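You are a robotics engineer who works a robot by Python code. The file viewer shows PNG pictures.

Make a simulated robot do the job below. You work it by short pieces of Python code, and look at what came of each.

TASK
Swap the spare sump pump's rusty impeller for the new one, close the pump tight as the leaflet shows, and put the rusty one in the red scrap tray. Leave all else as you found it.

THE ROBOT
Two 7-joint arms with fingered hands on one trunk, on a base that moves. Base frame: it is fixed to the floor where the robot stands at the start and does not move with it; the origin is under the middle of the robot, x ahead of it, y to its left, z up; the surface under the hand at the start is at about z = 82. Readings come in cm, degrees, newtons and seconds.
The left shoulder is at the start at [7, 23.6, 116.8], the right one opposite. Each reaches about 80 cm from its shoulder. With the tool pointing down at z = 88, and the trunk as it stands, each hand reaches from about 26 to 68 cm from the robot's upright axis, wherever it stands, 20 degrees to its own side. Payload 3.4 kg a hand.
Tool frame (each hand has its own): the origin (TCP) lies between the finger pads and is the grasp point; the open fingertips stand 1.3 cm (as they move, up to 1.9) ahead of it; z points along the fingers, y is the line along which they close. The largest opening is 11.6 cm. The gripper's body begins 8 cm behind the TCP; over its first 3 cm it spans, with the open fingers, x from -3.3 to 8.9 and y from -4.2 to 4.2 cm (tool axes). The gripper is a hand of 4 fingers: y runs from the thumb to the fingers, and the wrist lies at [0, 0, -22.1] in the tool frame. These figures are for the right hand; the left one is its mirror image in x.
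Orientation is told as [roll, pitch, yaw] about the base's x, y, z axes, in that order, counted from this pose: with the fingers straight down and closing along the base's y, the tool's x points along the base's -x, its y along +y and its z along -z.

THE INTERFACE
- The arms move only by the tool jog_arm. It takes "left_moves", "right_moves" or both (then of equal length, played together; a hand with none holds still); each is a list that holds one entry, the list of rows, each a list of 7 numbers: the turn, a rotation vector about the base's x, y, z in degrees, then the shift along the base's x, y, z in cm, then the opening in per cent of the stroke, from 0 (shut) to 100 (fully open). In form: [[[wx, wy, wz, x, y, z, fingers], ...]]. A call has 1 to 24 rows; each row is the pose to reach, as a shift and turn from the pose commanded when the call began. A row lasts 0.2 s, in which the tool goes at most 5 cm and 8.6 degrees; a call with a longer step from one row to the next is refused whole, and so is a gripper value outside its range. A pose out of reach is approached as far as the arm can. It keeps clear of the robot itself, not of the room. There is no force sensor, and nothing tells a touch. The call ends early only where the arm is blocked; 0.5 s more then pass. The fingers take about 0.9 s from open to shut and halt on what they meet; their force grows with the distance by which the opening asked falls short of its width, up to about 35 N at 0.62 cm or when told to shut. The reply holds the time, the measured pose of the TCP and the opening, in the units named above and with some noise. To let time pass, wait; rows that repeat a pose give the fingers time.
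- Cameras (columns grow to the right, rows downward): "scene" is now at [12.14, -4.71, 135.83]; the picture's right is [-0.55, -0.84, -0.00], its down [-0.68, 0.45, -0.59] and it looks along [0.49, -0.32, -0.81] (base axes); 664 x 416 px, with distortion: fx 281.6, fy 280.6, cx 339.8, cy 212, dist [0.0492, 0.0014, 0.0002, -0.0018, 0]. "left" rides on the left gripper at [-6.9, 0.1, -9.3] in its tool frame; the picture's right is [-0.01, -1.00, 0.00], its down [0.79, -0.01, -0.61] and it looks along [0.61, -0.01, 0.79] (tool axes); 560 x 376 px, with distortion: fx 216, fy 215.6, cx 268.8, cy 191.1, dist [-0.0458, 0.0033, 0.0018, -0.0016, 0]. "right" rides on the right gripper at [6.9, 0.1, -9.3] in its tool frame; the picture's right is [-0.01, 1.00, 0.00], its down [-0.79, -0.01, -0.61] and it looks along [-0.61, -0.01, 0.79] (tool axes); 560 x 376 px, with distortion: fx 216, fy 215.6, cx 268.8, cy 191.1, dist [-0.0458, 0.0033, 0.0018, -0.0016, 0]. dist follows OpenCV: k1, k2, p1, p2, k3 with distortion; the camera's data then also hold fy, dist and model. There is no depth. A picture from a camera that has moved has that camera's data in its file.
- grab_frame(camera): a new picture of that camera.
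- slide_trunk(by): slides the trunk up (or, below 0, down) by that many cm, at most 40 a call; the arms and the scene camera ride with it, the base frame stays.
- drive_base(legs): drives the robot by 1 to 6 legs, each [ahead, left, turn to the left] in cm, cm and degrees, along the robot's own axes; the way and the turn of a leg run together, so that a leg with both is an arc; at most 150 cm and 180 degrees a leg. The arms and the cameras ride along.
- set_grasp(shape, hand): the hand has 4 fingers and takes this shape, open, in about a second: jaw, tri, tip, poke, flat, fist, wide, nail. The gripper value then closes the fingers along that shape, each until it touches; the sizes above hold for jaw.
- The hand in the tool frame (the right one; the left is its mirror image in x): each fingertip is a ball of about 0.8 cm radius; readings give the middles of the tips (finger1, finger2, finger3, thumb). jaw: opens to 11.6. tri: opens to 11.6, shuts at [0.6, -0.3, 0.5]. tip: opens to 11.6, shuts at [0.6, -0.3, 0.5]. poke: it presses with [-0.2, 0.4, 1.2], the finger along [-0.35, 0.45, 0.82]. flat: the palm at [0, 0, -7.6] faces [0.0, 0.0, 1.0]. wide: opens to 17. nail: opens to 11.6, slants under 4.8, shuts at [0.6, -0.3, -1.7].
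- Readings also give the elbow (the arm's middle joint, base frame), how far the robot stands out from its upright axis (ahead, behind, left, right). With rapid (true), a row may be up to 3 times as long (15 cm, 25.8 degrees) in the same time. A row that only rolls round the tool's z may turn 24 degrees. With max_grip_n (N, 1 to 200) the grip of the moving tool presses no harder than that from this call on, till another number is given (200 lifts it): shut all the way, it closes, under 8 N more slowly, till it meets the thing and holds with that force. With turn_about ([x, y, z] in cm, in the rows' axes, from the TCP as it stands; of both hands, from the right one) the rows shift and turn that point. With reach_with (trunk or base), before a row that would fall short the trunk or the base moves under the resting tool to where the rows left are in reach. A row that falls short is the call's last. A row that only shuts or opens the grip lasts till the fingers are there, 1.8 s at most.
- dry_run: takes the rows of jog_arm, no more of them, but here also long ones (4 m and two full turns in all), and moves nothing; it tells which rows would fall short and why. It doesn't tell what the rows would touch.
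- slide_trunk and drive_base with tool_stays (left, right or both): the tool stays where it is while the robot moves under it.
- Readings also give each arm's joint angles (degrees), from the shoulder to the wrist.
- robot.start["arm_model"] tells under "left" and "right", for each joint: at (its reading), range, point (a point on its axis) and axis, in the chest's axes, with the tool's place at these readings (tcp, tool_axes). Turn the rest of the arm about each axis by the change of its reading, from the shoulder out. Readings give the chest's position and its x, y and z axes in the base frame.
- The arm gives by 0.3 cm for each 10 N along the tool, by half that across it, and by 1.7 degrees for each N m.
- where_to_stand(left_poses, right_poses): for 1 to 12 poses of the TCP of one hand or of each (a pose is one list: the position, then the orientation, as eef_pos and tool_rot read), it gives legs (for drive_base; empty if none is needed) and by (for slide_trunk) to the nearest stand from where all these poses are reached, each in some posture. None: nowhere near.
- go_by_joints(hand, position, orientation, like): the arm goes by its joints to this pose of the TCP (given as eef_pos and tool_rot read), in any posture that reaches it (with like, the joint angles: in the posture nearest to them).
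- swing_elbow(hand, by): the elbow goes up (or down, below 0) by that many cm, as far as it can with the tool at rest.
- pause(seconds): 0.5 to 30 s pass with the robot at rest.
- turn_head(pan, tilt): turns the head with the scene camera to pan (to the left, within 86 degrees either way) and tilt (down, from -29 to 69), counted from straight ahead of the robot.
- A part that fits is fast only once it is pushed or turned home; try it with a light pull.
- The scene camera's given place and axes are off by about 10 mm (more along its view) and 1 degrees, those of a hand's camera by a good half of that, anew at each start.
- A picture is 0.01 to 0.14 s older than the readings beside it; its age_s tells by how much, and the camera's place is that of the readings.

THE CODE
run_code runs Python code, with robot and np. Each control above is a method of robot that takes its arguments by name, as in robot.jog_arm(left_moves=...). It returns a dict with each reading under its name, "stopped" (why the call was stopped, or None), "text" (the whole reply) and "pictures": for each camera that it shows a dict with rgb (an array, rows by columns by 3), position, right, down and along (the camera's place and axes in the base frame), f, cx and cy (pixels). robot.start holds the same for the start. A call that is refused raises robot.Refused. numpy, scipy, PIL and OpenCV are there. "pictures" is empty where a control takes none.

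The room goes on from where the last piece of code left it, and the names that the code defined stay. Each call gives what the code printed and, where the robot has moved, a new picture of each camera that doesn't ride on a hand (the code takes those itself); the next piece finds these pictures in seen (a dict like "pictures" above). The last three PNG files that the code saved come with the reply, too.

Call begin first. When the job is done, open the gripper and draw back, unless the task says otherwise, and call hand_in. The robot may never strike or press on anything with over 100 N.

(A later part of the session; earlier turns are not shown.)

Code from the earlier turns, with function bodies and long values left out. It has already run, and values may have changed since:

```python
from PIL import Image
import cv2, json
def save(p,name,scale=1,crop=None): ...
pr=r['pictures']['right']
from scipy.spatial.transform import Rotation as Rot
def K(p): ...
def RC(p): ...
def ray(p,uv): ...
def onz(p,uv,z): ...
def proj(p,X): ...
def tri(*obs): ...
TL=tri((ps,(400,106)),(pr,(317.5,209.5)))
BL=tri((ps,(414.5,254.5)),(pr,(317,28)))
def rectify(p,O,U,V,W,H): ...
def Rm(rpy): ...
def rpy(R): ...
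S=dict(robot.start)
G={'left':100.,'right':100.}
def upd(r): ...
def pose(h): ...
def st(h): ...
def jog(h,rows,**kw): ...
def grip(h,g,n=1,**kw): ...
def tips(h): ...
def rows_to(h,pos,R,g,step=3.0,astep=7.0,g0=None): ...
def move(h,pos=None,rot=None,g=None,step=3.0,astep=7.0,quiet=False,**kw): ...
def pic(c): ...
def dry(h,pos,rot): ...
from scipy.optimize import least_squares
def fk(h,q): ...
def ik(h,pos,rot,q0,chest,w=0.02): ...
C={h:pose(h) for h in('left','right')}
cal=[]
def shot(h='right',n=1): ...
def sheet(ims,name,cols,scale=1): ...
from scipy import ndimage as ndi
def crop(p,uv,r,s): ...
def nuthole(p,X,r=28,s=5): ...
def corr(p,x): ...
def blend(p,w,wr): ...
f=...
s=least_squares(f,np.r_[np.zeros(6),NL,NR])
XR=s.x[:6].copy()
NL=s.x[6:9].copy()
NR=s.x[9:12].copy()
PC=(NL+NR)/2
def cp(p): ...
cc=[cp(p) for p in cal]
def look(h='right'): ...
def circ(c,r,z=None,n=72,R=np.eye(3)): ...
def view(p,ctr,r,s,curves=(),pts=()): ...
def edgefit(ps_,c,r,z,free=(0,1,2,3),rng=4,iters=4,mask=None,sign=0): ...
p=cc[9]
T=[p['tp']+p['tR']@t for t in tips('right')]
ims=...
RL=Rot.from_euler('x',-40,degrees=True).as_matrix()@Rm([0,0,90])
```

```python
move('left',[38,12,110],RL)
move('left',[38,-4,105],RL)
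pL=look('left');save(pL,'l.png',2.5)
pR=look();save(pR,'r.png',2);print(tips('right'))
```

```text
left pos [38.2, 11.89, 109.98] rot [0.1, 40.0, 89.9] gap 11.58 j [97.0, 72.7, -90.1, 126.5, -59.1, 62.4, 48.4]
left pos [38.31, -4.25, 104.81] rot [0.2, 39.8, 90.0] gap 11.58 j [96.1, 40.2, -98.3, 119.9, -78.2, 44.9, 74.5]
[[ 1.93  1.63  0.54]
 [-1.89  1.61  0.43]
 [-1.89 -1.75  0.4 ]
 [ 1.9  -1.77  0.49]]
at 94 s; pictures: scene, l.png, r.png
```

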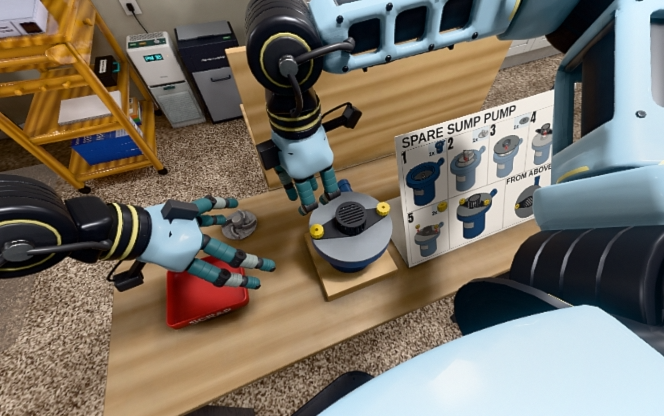

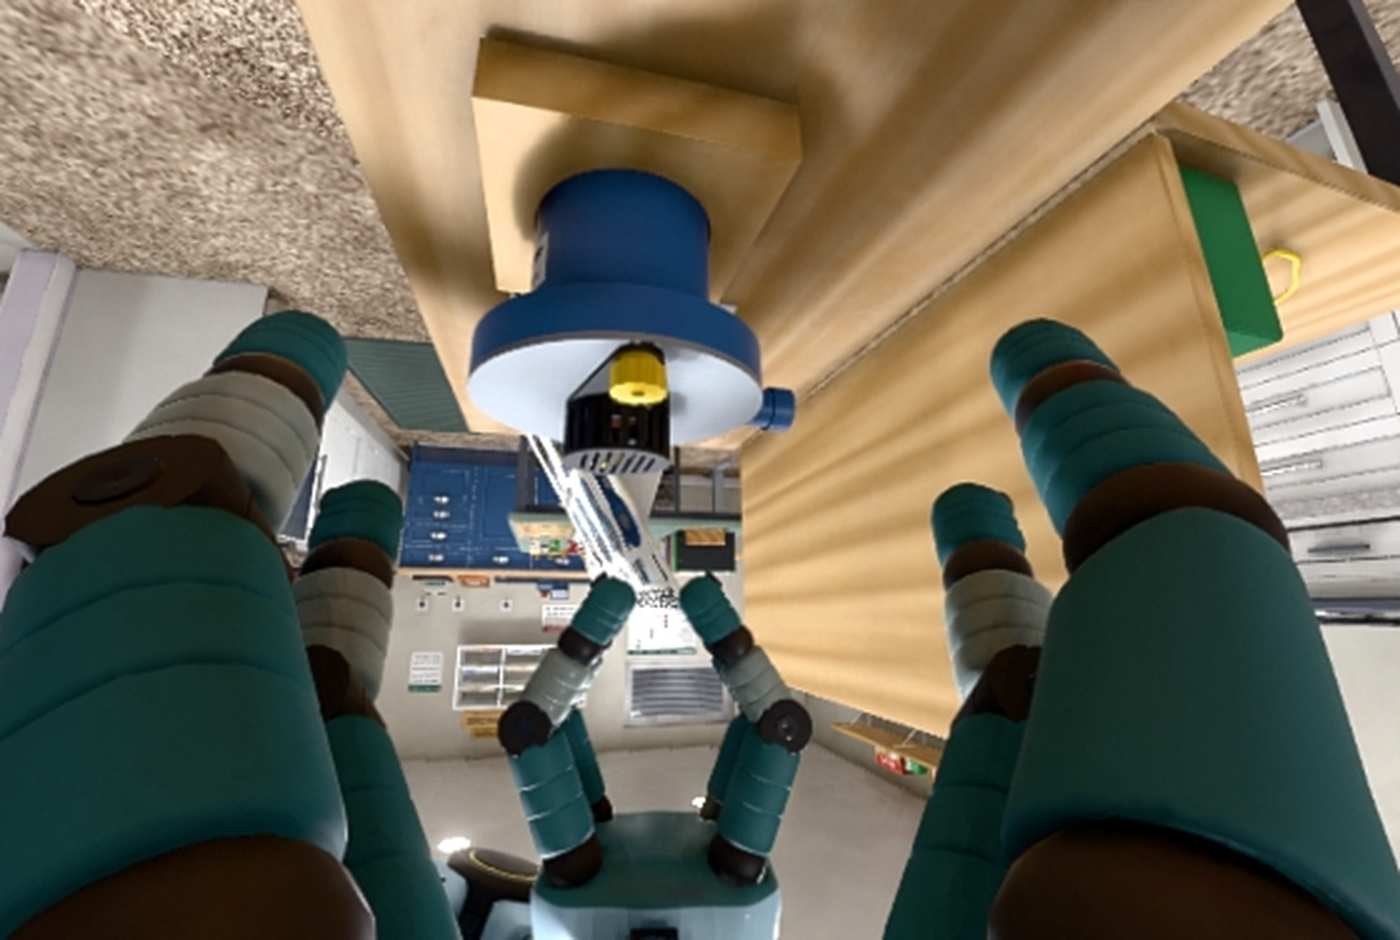

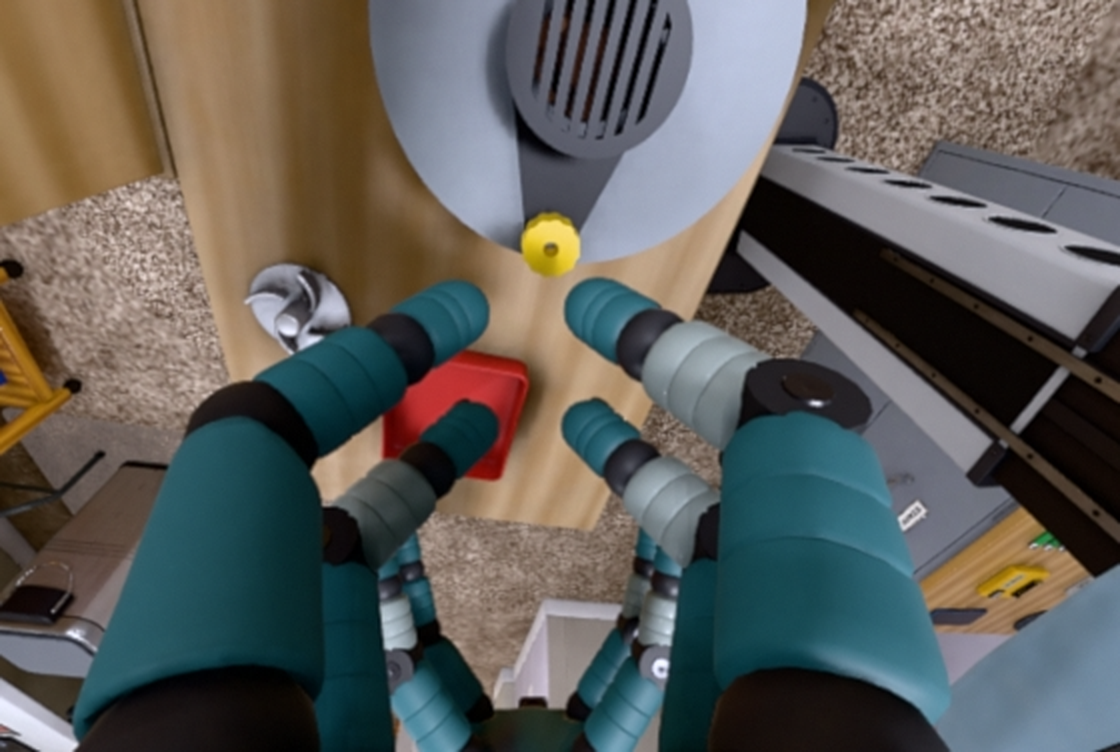

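```python
def onplane(p,uv,P0,n):
    o,d=ray(p,uv);return o+d*np.dot(P0-o,n)/np.dot(d,n)
tp,tR=pose('right')
for n,uv in dict(tipA=(612,598),dipA=(578,646),pipA=(524,727),mcpA=(572,858),tipB=(703,598),dipB=(733,647),pipB=(785,727),mcpB=(738,860),outA=(498,727),outB=(812,727),endB=(706,572),o1=(738,613),o2=(754,638),i1=(680,597)).items():
    X=onplane(pL,np.array(uv)/2.5,tp+tR@[-1.9,0,0],tR[:,0]);print(n,tR.T@(X-tp))
# leaflet edge
for i in (0,3,9,10,7):
    pass
TLp=TL[0];BLp=BL[0]
ims=[view(cc[i],(280,188),190,2,[np.linspace(TLp,BLp,60)],[TLp,BLp]) for i in(0,3,4,5,6,9)]
sheet(ims,'a.png',3)
```

```text
tipA [-1.9   1.95  0.2 ]
dipA [-1.9   3.18 -1.57]
pipA [-1.9   5.06 -4.45]
mcpA [-1.9   3.15 -8.8 ]
tipB [-1.9  -1.52  0.2 ]
dipB [-1.9  -2.64 -1.61]
pipB [-1.9  -4.49 -4.45]
mcpB [-1.9  -2.68 -8.88]
outA [-1.9   6.02 -4.46]
outB [-1.9  -5.49 -4.46]
endB [-1.9  -1.65  1.18]
o1 [-1.9  -2.85 -0.36]
o2 [-1.9  -3.44 -1.28]
i1 [-1.9  -0.65  0.24]
at 94 s; pictures: none, as the robot has not moved
```

View /workdir/runs/start0/a.png

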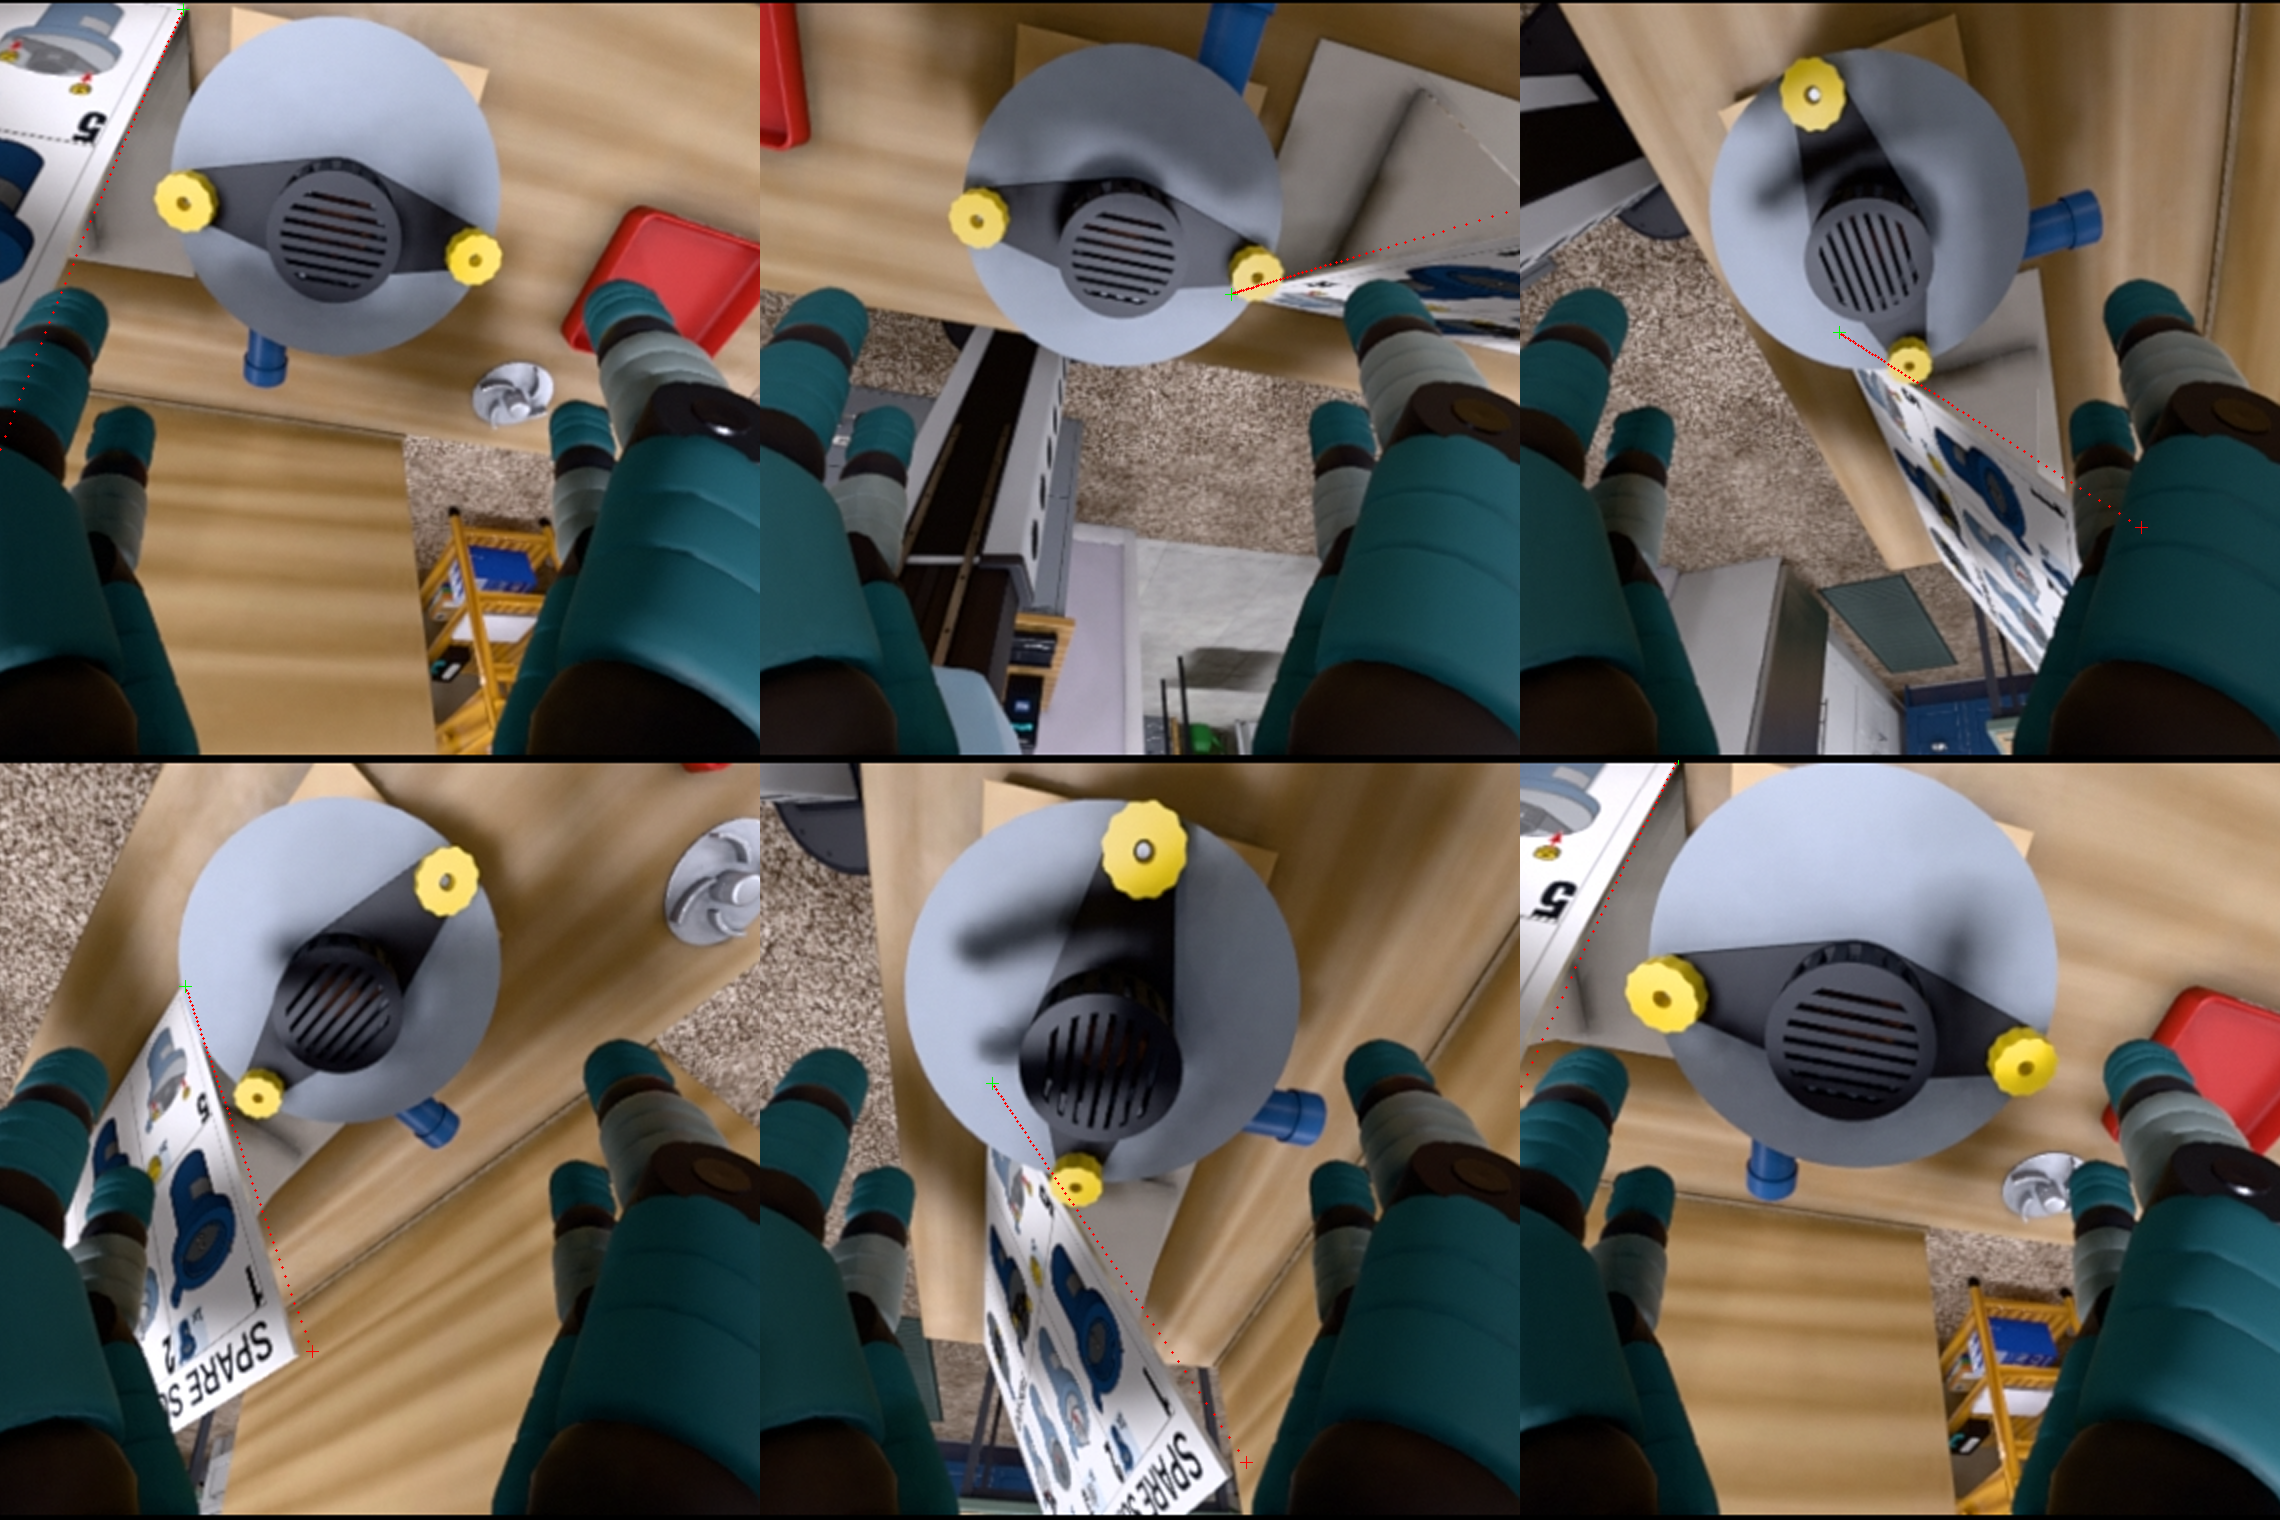

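```python
TLp,e=tri((cc[5],(238.5,296.5)),(cc[6],(325,356.5)),(corr(pr,XR),(317.5,209.5)));print(TLp,e)
BLp,e=tri((cc[0],(182.5,2.5)),(cc[5],(182.5,111.5)),(corr(pr,XR),(317,28)));print(BLp,e)
def settle(h='right',tol=0.07,rtol=0.35,n=3):
    tgt=C[h][0].copy();Rt=C[h][1].copy()
    for k in range(n):
        p,R=pose(h);e=tgt-p;er=Rot.from_matrix(Rt@R.T).as_rotvec(degrees=True)
        if np.abs(e).max()<tol and np.abs(er).max()<rtol: break
        jog(h,[list(er*0.7)+list(e*0.8)+[G[h]]])
    st(h)
def intool(X,h='right'):
    p,R=pose(h);return R.T@(np.array(X)-p)
def lview(p,ctr,r,s,**k): return view(p,ctr,r,s,**k)[::-1,::-1].copy()
move('left',[38,-4,100],RL)
move('right',[NL[0],NL[1],102],[0,0,78],g=15);settle()
move('right',[NL[0],NL[1],98.8],step=1);settle()
pR=look();pL=look('left')
sheet([view(pR,NL,100,4,[circ(NL,1.25)]),lview(pL,NL,50,8)],'a.png',2)
```

```text
[ 40.43 -35.8  108.66] [0.04, 0.06, 0.1]
[ 25.79 -32.85  83.04] [0.13, 0.13, 0.21]
left pos [38.29, -4.28, 99.97] rot [0.0, 40.0, 89.8] gap 11.58 j [92.2, 39.1, -103.8, 118.6, -83.9, 39.2, 73.7]
right pos [37.03, -16.69, 102.01] rot [0.3, 0.1, 77.9] gap 1.8 j [118.3, 51.9, -117.2, 128.0, -78.9, 76.4, 82.7]
right pos [36.94, -16.2, 102.05] rot [-0.1, 0.3, 78.0] gap 1.8 j [118.1, 51.1, -117.0, 128.0, -79.1, 76.3, 83.4]
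right pos [37.04, -16.12, 99.18] rot [0.0, 0.3, 78.0] gap 1.8 j [115.1, 49.6, -120.1, 127.7, -83.5, 72.4, 84.9]
right pos [36.92, -16.55, 98.87] rot [0.1, 0.2, 78.0] gap 1.8 j [114.8, 50.5, -120.6, 127.8, -84.2, 72.2, 84.2]
at 102 s; pictures: scene, a.png
```

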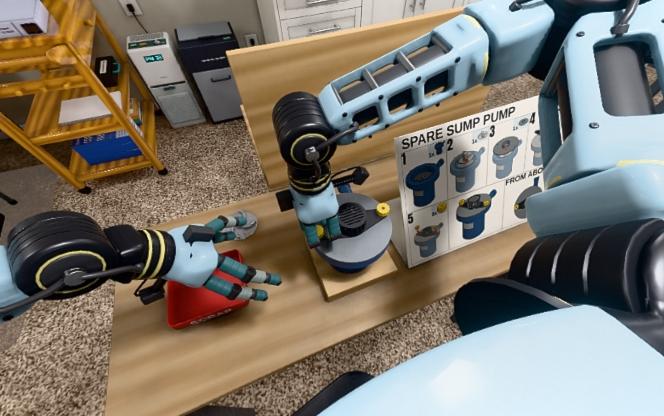

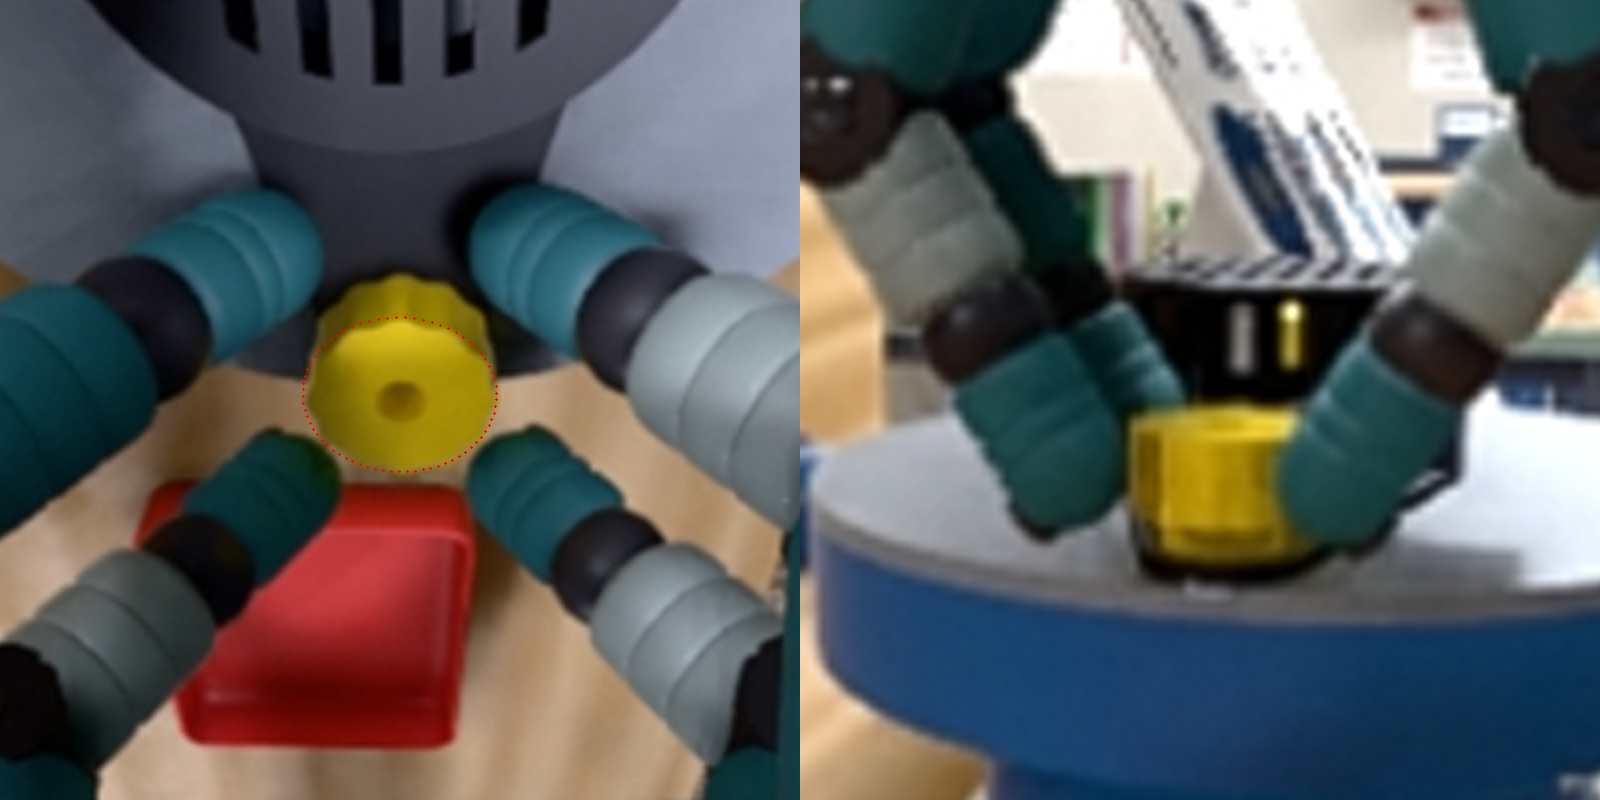

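```python
def wait(t=0.5): return upd(robot.pause(seconds=t))
st('right');wait();st('right');wait(1);st('right')
print(intool(NL))
grip('right',0);wait();st('right');print(tips('right'))
pR=look();pL=look('left')
sheet([view(pR,NL,100,4,[circ(NL,1.25)]),lview(pL,NL,50,8)],'a.png',2)
```

```text
right pos [36.93, -16.51, 98.9] rot [0.1, 0.2, 78.0] gap 1.8 j [114.8, 50.4, -120.5, 127.8, -84.1, 72.2, 84.3]
right pos [36.93, -16.51, 98.9] rot [0.1, 0.2, 78.0] gap 1.8 j [114.8, 50.4, -120.5, 127.8, -84.1, 72.2, 84.3]
right pos [36.93, -16.51, 98.9] rot [0.1, 0.2, 78.0] gap 1.8 j [114.8, 50.4, -120.5, 127.8, -84.1, 72.2, 84.3]
[-0.09 -0.05  0.06]
right pos [37.09, -16.39, 98.88] rot [0.1, 0.2, 78.0] gap 0.01 j [114.8, 50.3, -120.5, 127.8, -84.2, 72.1, 84.3]
[[ 1.99  0.62  0.54]
 [-1.84  0.23  0.31]
 [-1.81 -0.34  0.25]
 [ 1.89 -0.3   0.4 ]]
at 107 s; pictures: scene, a.png
```

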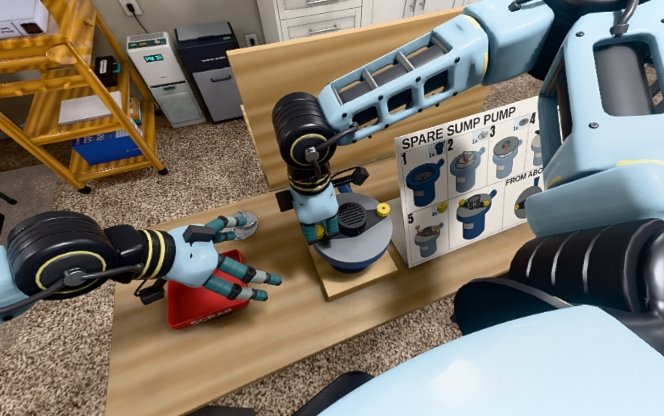

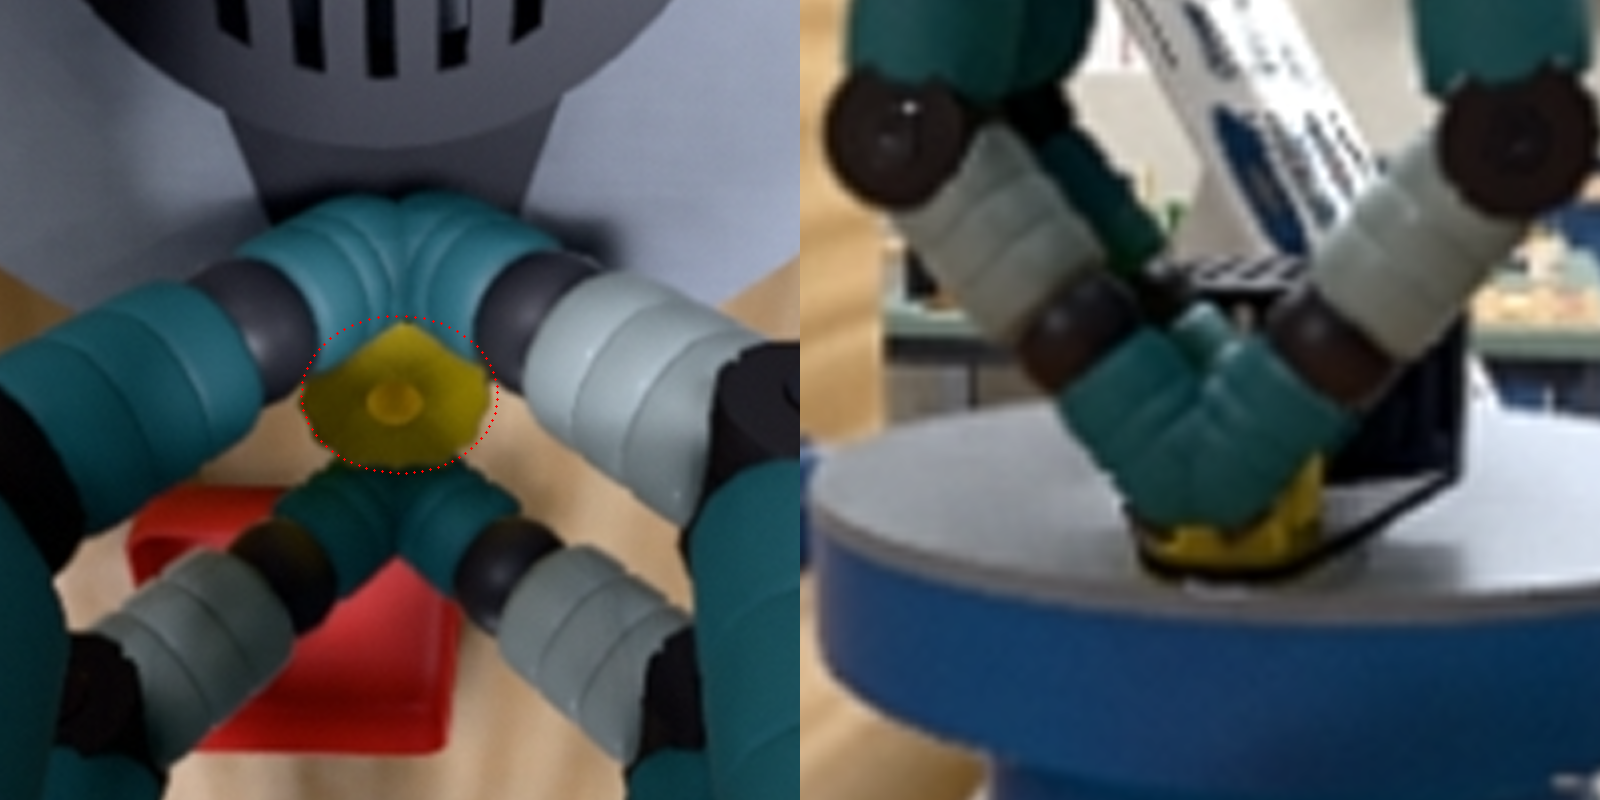

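```python
def polar(p,c,r0=0.7,r1=1.8,nr=110,na=720):
    t=np.radians(np.arange(na)*360/na);rr=np.linspace(r0,r1,nr)
    X=np.stack([c[0]+rr[:,None]*np.cos(t),c[1]+rr[:,None]*np.sin(t),c[2]+0*rr[:,None]*t],-1)
    m=proj(p,X.reshape(-1,3)).reshape(nr,na,2).astype(np.float32)
    return cv2.remap(np.asarray(p['rgb']),m[...,0],m[...,1],cv2.INTER_CUBIC),rr,t
def lobes(p,c):
    im,rr,t=polar(p,c);f=im.astype(float)
    y=np.minimum(f[...,0],f[...,1]*1.1)-f[...,2]; y=y/np.maximum(np.median(y[:20],0),10)
    sat=(np.minimum(f[...,0],f[...,1]*1.12)-f[...,2])/(f[...,:2].max(2)+5); sat/=np.median(sat[:20],0)+1e-3
    g=-np.gradient(ndi.gaussian_filter(sat,(3,2),mode='wrap'),axis=0);g[:25]=0;g[-25:]=0
    R=rr[g.argmax(0)];v=p['position'][:2]-c[:2];a0=np.arctan2(v[1],v[0])
    ok=(np.cos(t-a0)<-0.15)&(g.max(0)>0.012)
    A=np.c_[np.ones(len(t)),np.cos(t),np.sin(t),np.cos(2*t),np.sin(2*t),np.cos(12*t),np.sin(12*t)]
    for k in range(3):
        x=np.linalg.lstsq(A[ok],R[ok],rcond=None)[0];ok&=abs(A@x-R)<0.08
    return round(float(np.degrees(np.arctan2(x[6],x[5]))/12%30),1),round(float(np.hypot(x[5],x[6])),3),int(ok.sum())
print([lobes(p,NL) for p in cc[:10]]);print([lobes(p,NR) for p in cc[:10]])
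move('right',None,[0,0,93],astep=4);print(tips('right'))
grip('right',17);pR=look();pL=look('left');print(lobes(pR,NL))
sheet([view(pR,NL,100,4,[circ(NL,1.25)]),lview(pL,NL,50,8)],'a.png',2)
```

```text
[(18.4, 0.022, 326), (24.5, 0.023, 295), (17.6, 0.022, 152), (16.8, 0.03, 311), (18.0, 0.016, 325), (16.7, 0.023, 325), (17.1, 0.036, 326), (17.6, 0.023, 325), (19.4, 0.02, 324), (17.6, 0.026, 325)]
[(20.1, 0.027, 326), (16.4, 0.031, 308), (17.6, 0.009, 277), (24.5, 0.018, 252), (14.0, 0.014, 298), (16.8, 0.019, 326), (15.0, 0.015, 307), (21.6, 0.031, 321), (18.0, 0.024, 277), (17.5, 0.025, 325)]
right pos [37.13, -16.4, 98.85] rot [0.1, 0.2, 92.8] gap 0.01 j [113.9, 50.7, -119.7, 127.7, -84.6, 72.7, 69.6]
[[ 1.91  0.51  0.47]
 [-1.91  0.32  0.19]
 [-1.81 -0.34  0.25]
 [ 1.94  0.01  0.12]]
(12.7, 0.05, 208)
at 110 s; pictures: scene, a.png
```

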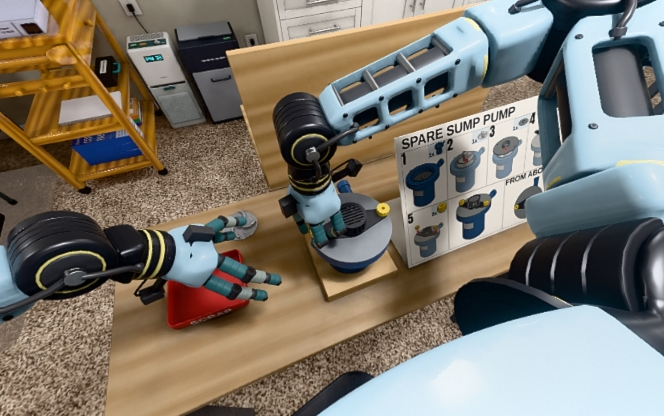

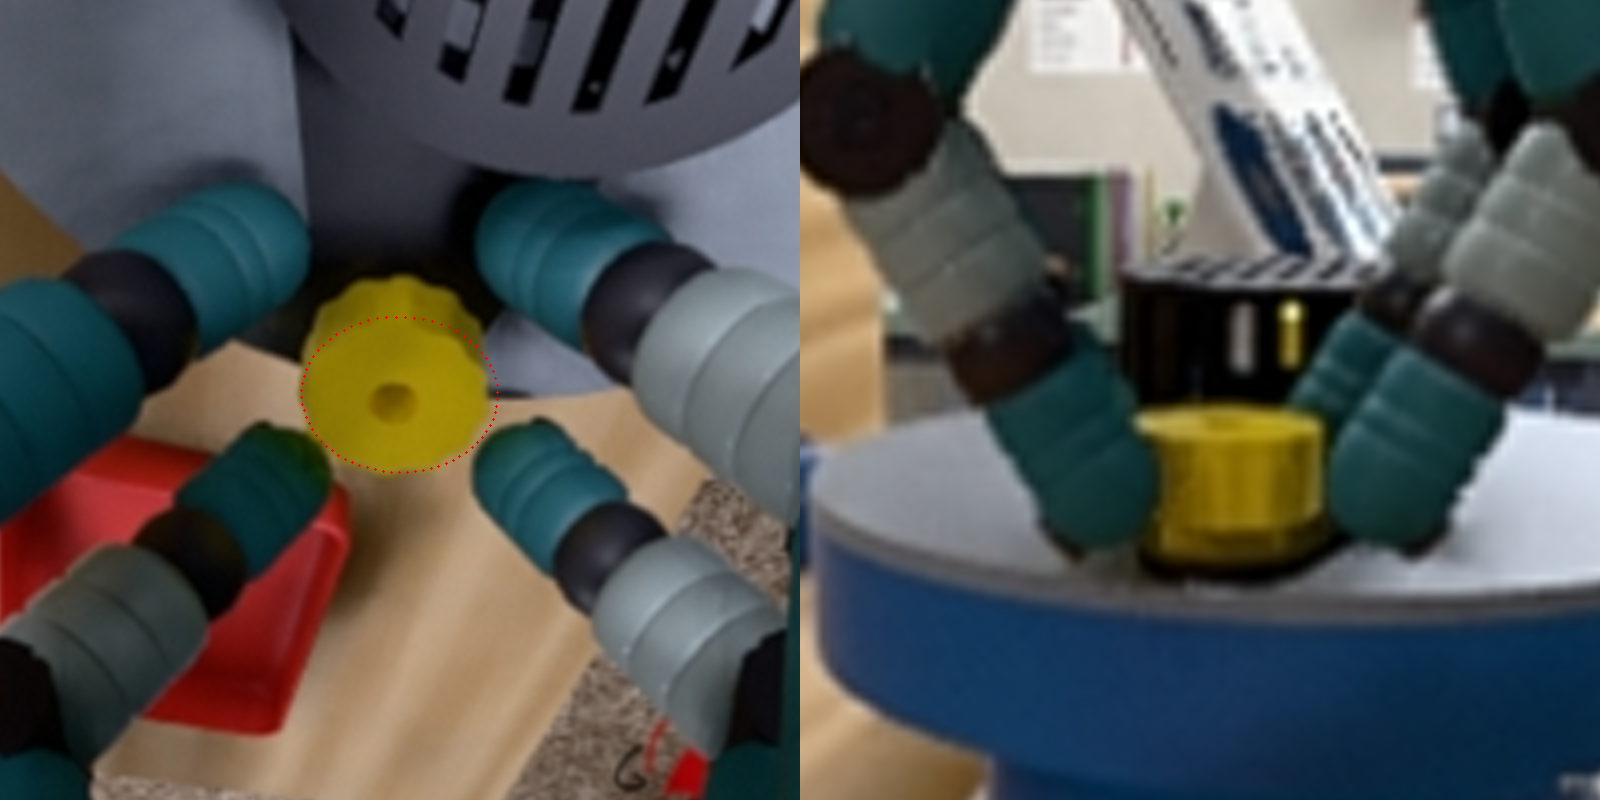

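```python
move('right',[NL[0],NL[1],103],step=1.5)
def over(X,yaw,z,d=4.0):
    R=Rm([0,0,yaw]);P=np.array([X[0],X[1],z])-R[:,0]*d;move('right',P,R,quiet=True);return look()
p=over(NL,93,103)
def topview(p,c,r=1.8,n=500):
    return rectify(p,np.array([c[0]+r,c[1]+r,c[2]]),np.array([0,-2*r,0]),np.array([-2*r,0,0]),n,n)
def lobes2(p,c):
    x,_,_=edgefit([p],c,1.23,c[2],free=(0,1),rng=3);c=np.array([x[0],x[1],c[2]])
    im,rr,t=polar(p,c,1.0,1.5,50);f=im.astype(float)
    sat=(np.minimum(f[...,0],f[...,1]*1.12)-f[...,2])/(f[...,:2].max(2)+5)
    lo=np.median(sat[:6],0);hi=np.median(sat[-6:],0);w=np.clip(lo-hi,0,None)
    R=(np.clip((sat-hi)/(np.maximum(w,0.05)),0,1)).sum(0)*0.01
    R=R-ndi.uniform_filter1d(R,60,mode='wrap');R=np.clip(R,-.08,.08)
    z=(w**2*R*np.exp(12j*t)).sum()/(w**2).sum()*2
    return round(float(np.degrees(np.angle(z))/12%30),1),round(float(abs(z)),3),c.round(2)
print(lobes2(p,NL),[lobes2(cc[i],NL)[:2] for i in(4,5,6)],[lobes2(cc[i],NR)[:2] for i in(1,2,8)])
sheet([topview(cc[6],NL),topview(p,NL)],'a.png',2)
```

```text
right pos [36.93, -16.36, 103.15] rot [0.1, 0.1, 92.9] gap 1.99 j [118.0, 52.0, -115.2, 128.0, -78.1, 78.0, 68.1]
(25.8, 0.016, array([ 36.99, -16.36,  98.84])) [(20.0, 0.011), (18.1, 0.007), (16.6, 0.03)] [(18.8, 0.011), (22.9, 0.005), (17.3, 0.02)]
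at 113 s; pictures: scene, a.png
```

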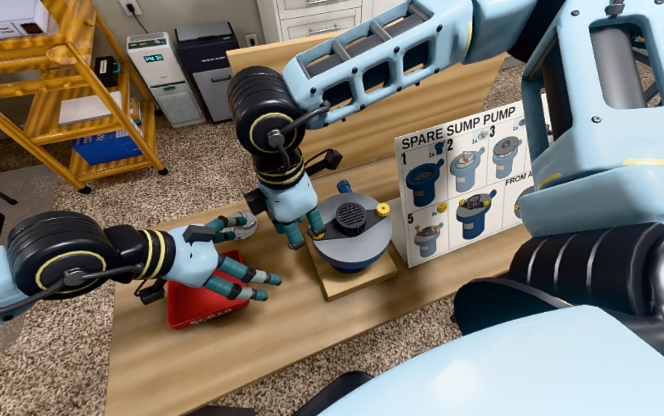

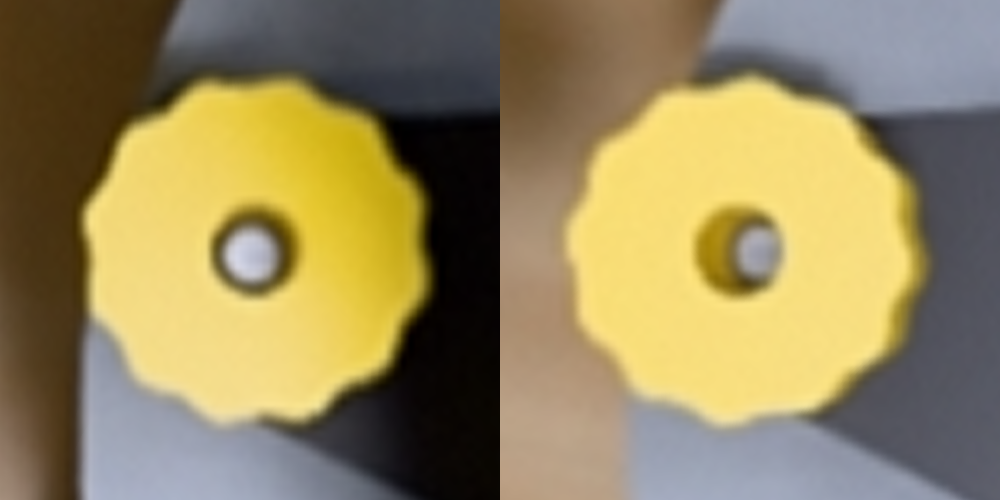

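```python
YAW={'right':93.}
def yaw_to(y,astep=20,h='right',dz=0.):
    # pure roll about the (vertical) tool axis, tracking the unwrapped yaw
    d=y-YAW[h];n=max(1,int(np.ceil(abs(d)/astep)));done=0
    while done<n:
        m=min(24,n-done)
        r=jog(h,[[0,0,d*i/n,0,0,dz*i/n,G[h]] for i in range(1,m+1)])
        C[h]=(C[h][0]+[0,0,dz*m/n],Rot.from_euler('z',d*m/n,degrees=True).as_matrix()@C[h][1]);YAW[h]+=d*m/n;done+=m
        if r.get('stopped') or 'short' in r['text']: print(r['text']);return False
    return True
def fine(h='right',tol=0.1,n=2,ax=(1,1,1)):
    for k in range(n):
        wait();p,R=pose(h);e=(C[h][0]-p)*np.array(ax);er=Rot.from_matrix(C[h][1]@R.T).as_rotvec(degrees=True)
        if np.abs(e).max()<tol and np.abs(er).max()<0.4: break
        jog(h,[list(er*0.6)+list(e*0.6)+[G[h]]])
    wait()
def go(pos,step=3.0,h='right',**k): return move(h,pos,None,step=step,quiet=True,**k)
go([NL[0],NL[1],101]);grip('right',13);yaw_to(-8);fine();st('right')
go([NL[0],NL[1],98.8],1);fine();st('right')
grip('right',0);print(tips('right'))
ims=[]
for y in [50,110,170,230,280]:
    yaw_to(y,15);st('right');ims.append(lview(pic('left'),NL,40,6))
grip('right',13);go([NL[0],NL[1],101.5],1);ims.append(lview(look('left'),NL,40,6))
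sheet(ims,'a.png',3)
```

```text
right pos [36.85, -16.32, 100.94] rot [0.0, 0.0, -8.3] gap 1.41 j [121.9, 49.3, -123.3, 128.1, -78.5, 71.6, 169.2]
right pos [37.04, -16.35, 98.82] rot [0.0, 0.1, -7.7] gap 1.41 j [119.0, 48.4, -124.9, 127.7, -82.1, 69.0, 169.7]
[[ 1.95  0.61  0.36]
 [-1.92  0.39  0.23]
 [-1.91 -0.35  0.35]
 [ 1.9  -0.38  0.4 ]]
right pos [36.95, -16.31, 98.7] rot [0.0, 0.0, 50.3] gap 0.0 j [116.1, 49.7, -122.2, 128.0, -83.9, 70.9, 112.3]
right pos [37.04, -16.35, 98.74] rot [0.3, -0.1, 109.8] gap 0.0 j [115.2, 50.2, -121.0, 127.7, -83.8, 71.8, 52.4]
right pos [37.03, -16.37, 98.75] rot [-0.2, -0.1, 170.1] gap 0.0 j [113.2, 51.2, -118.7, 127.9, -84.6, 73.0, -7.8]
right pos [37.04, -16.37, 98.78] rot [-0.1, -0.1, -129.9] gap 0.0 j [112.4, 51.2, -117.9, 127.8, -85.0, 73.7, -67.7]
right pos [37.06, -16.35, 98.76] rot [-0.2, -0.1, -79.9] gap 0.0 j [110.9, 51.5, -116.3, 127.6, -85.5, 74.8, -117.6]
at 133 s; pictures: scene, a.png
```

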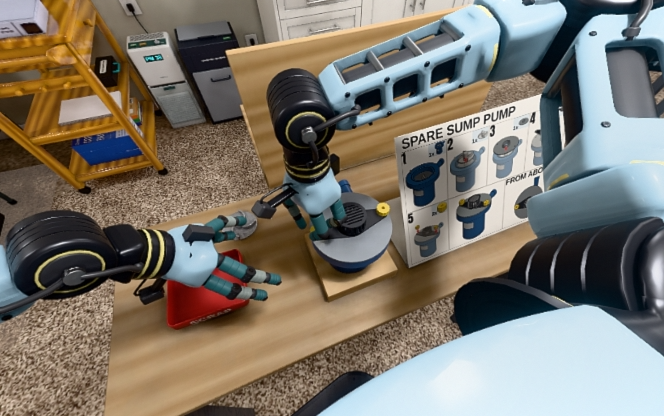

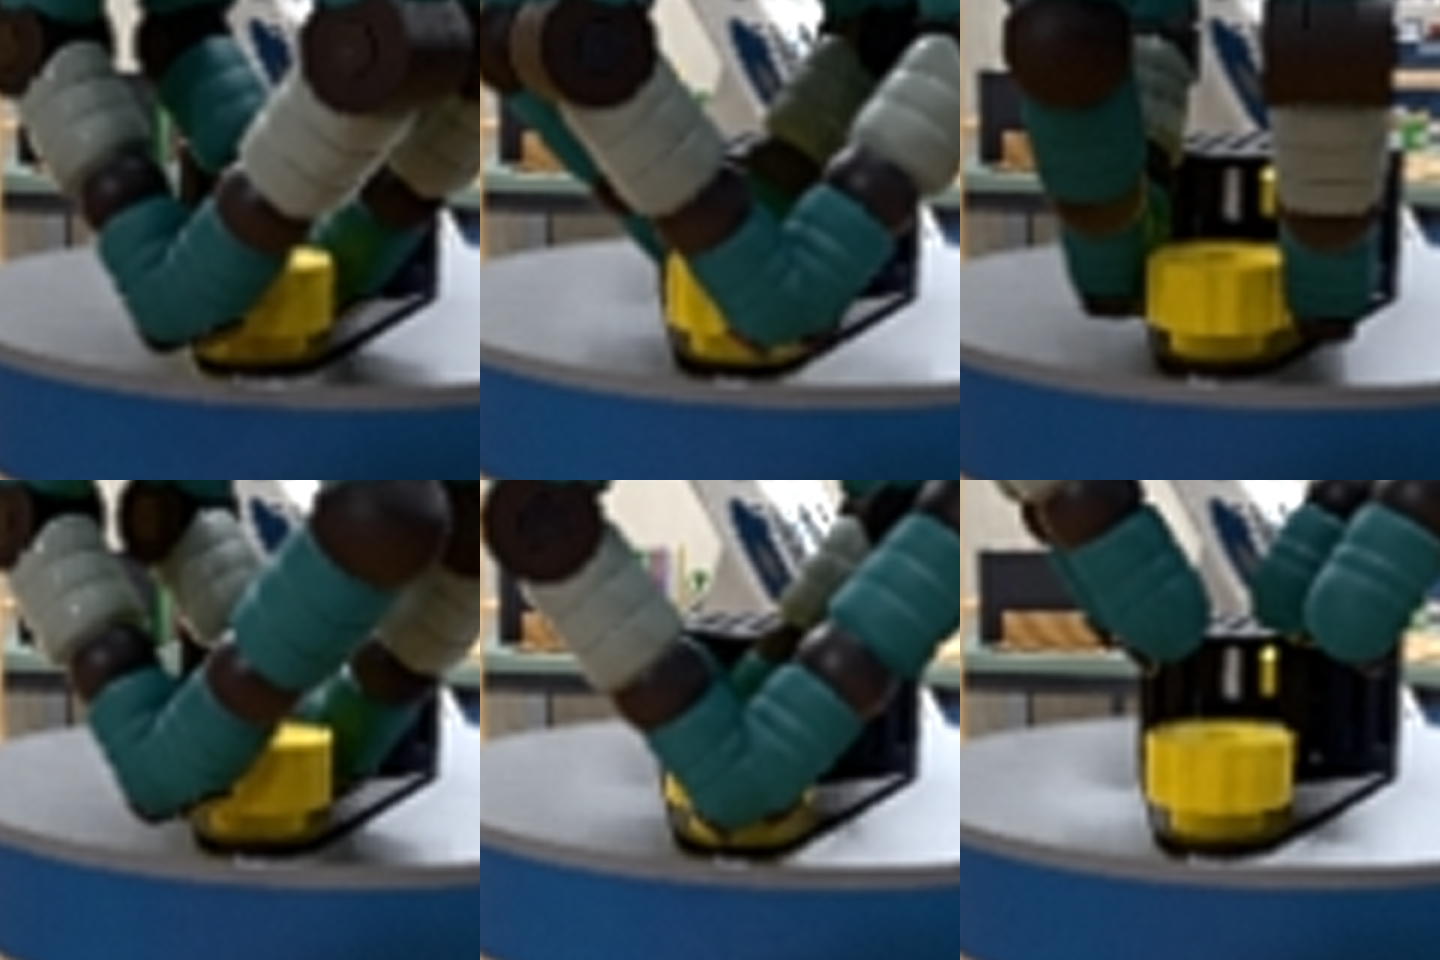

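```python
def nutrows(p,N,half=0.6,zlo=96.9,zhi=101.5):
    # vertical profile of yellowness on the plane through the nut's axis facing the camera
    v=np.array(p['position'])[:2]-N[:2];v/=np.linalg.norm(v);u=np.array([-v[1],v[0],0])
    n=int((zhi-zlo)*100)
    im=rectify(p,np.array([N[0],N[1],zhi])-u*half,u*2*half,np.array([0,0,zlo-zhi]),30,n).astype(float)
    y=(np.minimum(im[...,0],im[...,1]*1.12)-im[...,2]).mean(1);z=np.linspace(zhi,zlo,n)
    k=y.argmax();th=0.5*y[k];a=k
    while a>0 and y[a]>th:a-=1
    th=0.3*y[k];b=k
    while b<n-1 and y[b]>th:b+=1
    return round(z[a],2),round(z[b],2)
print('start',nutrows(pL,NL));pl1=look('left');print('now',nutrows(pl1,NL))
def stroke(N,y0,y1,z,gopen=13,lift=2.3,dz=0.,astep=18,test=False):
    go([N[0],N[1],z+lift]);yaw_to(y0,22);fine(n=1)
    go([N[0],N[1],z],1);fine(n=1)
    grip('right',0)
    ok=yaw_to(y1,astep,dz=dz)
    t=tips('right');pp=S['right_eef_pos']
    if test: return
    grip('right',gopen);go([N[0],N[1],z+lift+0.4],1.2)
    return pp,t
ims=[]
for k in range(3):
    pp,t=stroke(NL,-8,282,98.85+0.08*k,dz=0.08);pl=look('left');print(k,pp,t[:,1],nutrows(pl,NL));ims.append(lview(pl,NL,40,6))
sheet(ims,'a.png',3)
```

```text
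start (np.float64(98.76), np.float64(96.9))
now (np.float64(98.78), np.float64(96.9))
0 [36.97, -16.28, 98.96] [ 0.5   0.21 -0.24  0.06] (np.float64(98.87), np.float64(96.9))
1 [37.03, -16.41, 99.21] [ 0.52  0.28 -0.28 -0.04] (np.float64(98.93), np.float64(96.9))
2 [36.92, -16.41, 98.97] [ 0.51  0.27 -0.19  0.06] (np.float64(99.02), np.float64(96.9))
at 181 s; pictures: scene, a.png
```

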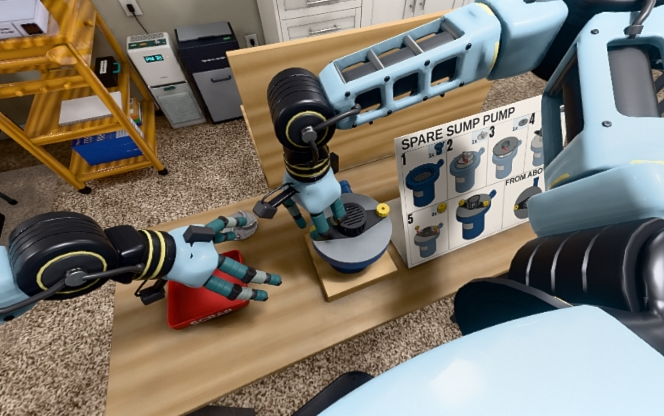

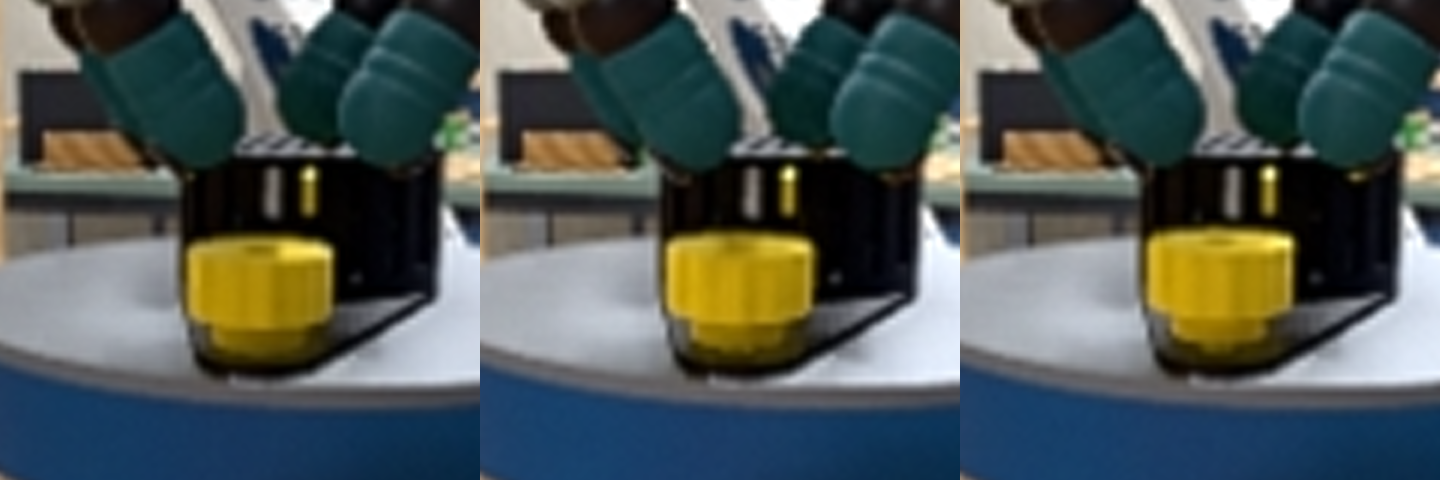

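```python
def pulltest(N,d=0.45):
    wait();z0=S['right_eef_pos'][2];a=pic('left');ar=look()
    go(C['right'][0]+[0,0,d],0.25);wait();z1=S['right_eef_pos'][2];b=pic('left');br=look()
    print('pull',z0,z1)
    ctr=(272,195)
    return [lview(a,N,40,5),lview(b,N,40,5),view(ar,ctr,50,4),view(br,ctr,50,4)]
zL=99.12
stroke(NL,-8,282,zL,dz=0.08,test=True)
ims=pulltest(NL);sheet(ims,'a.png',4)
```

```text
pull 99.22 99.55
at 197 s; pictures: scene, a.png
```

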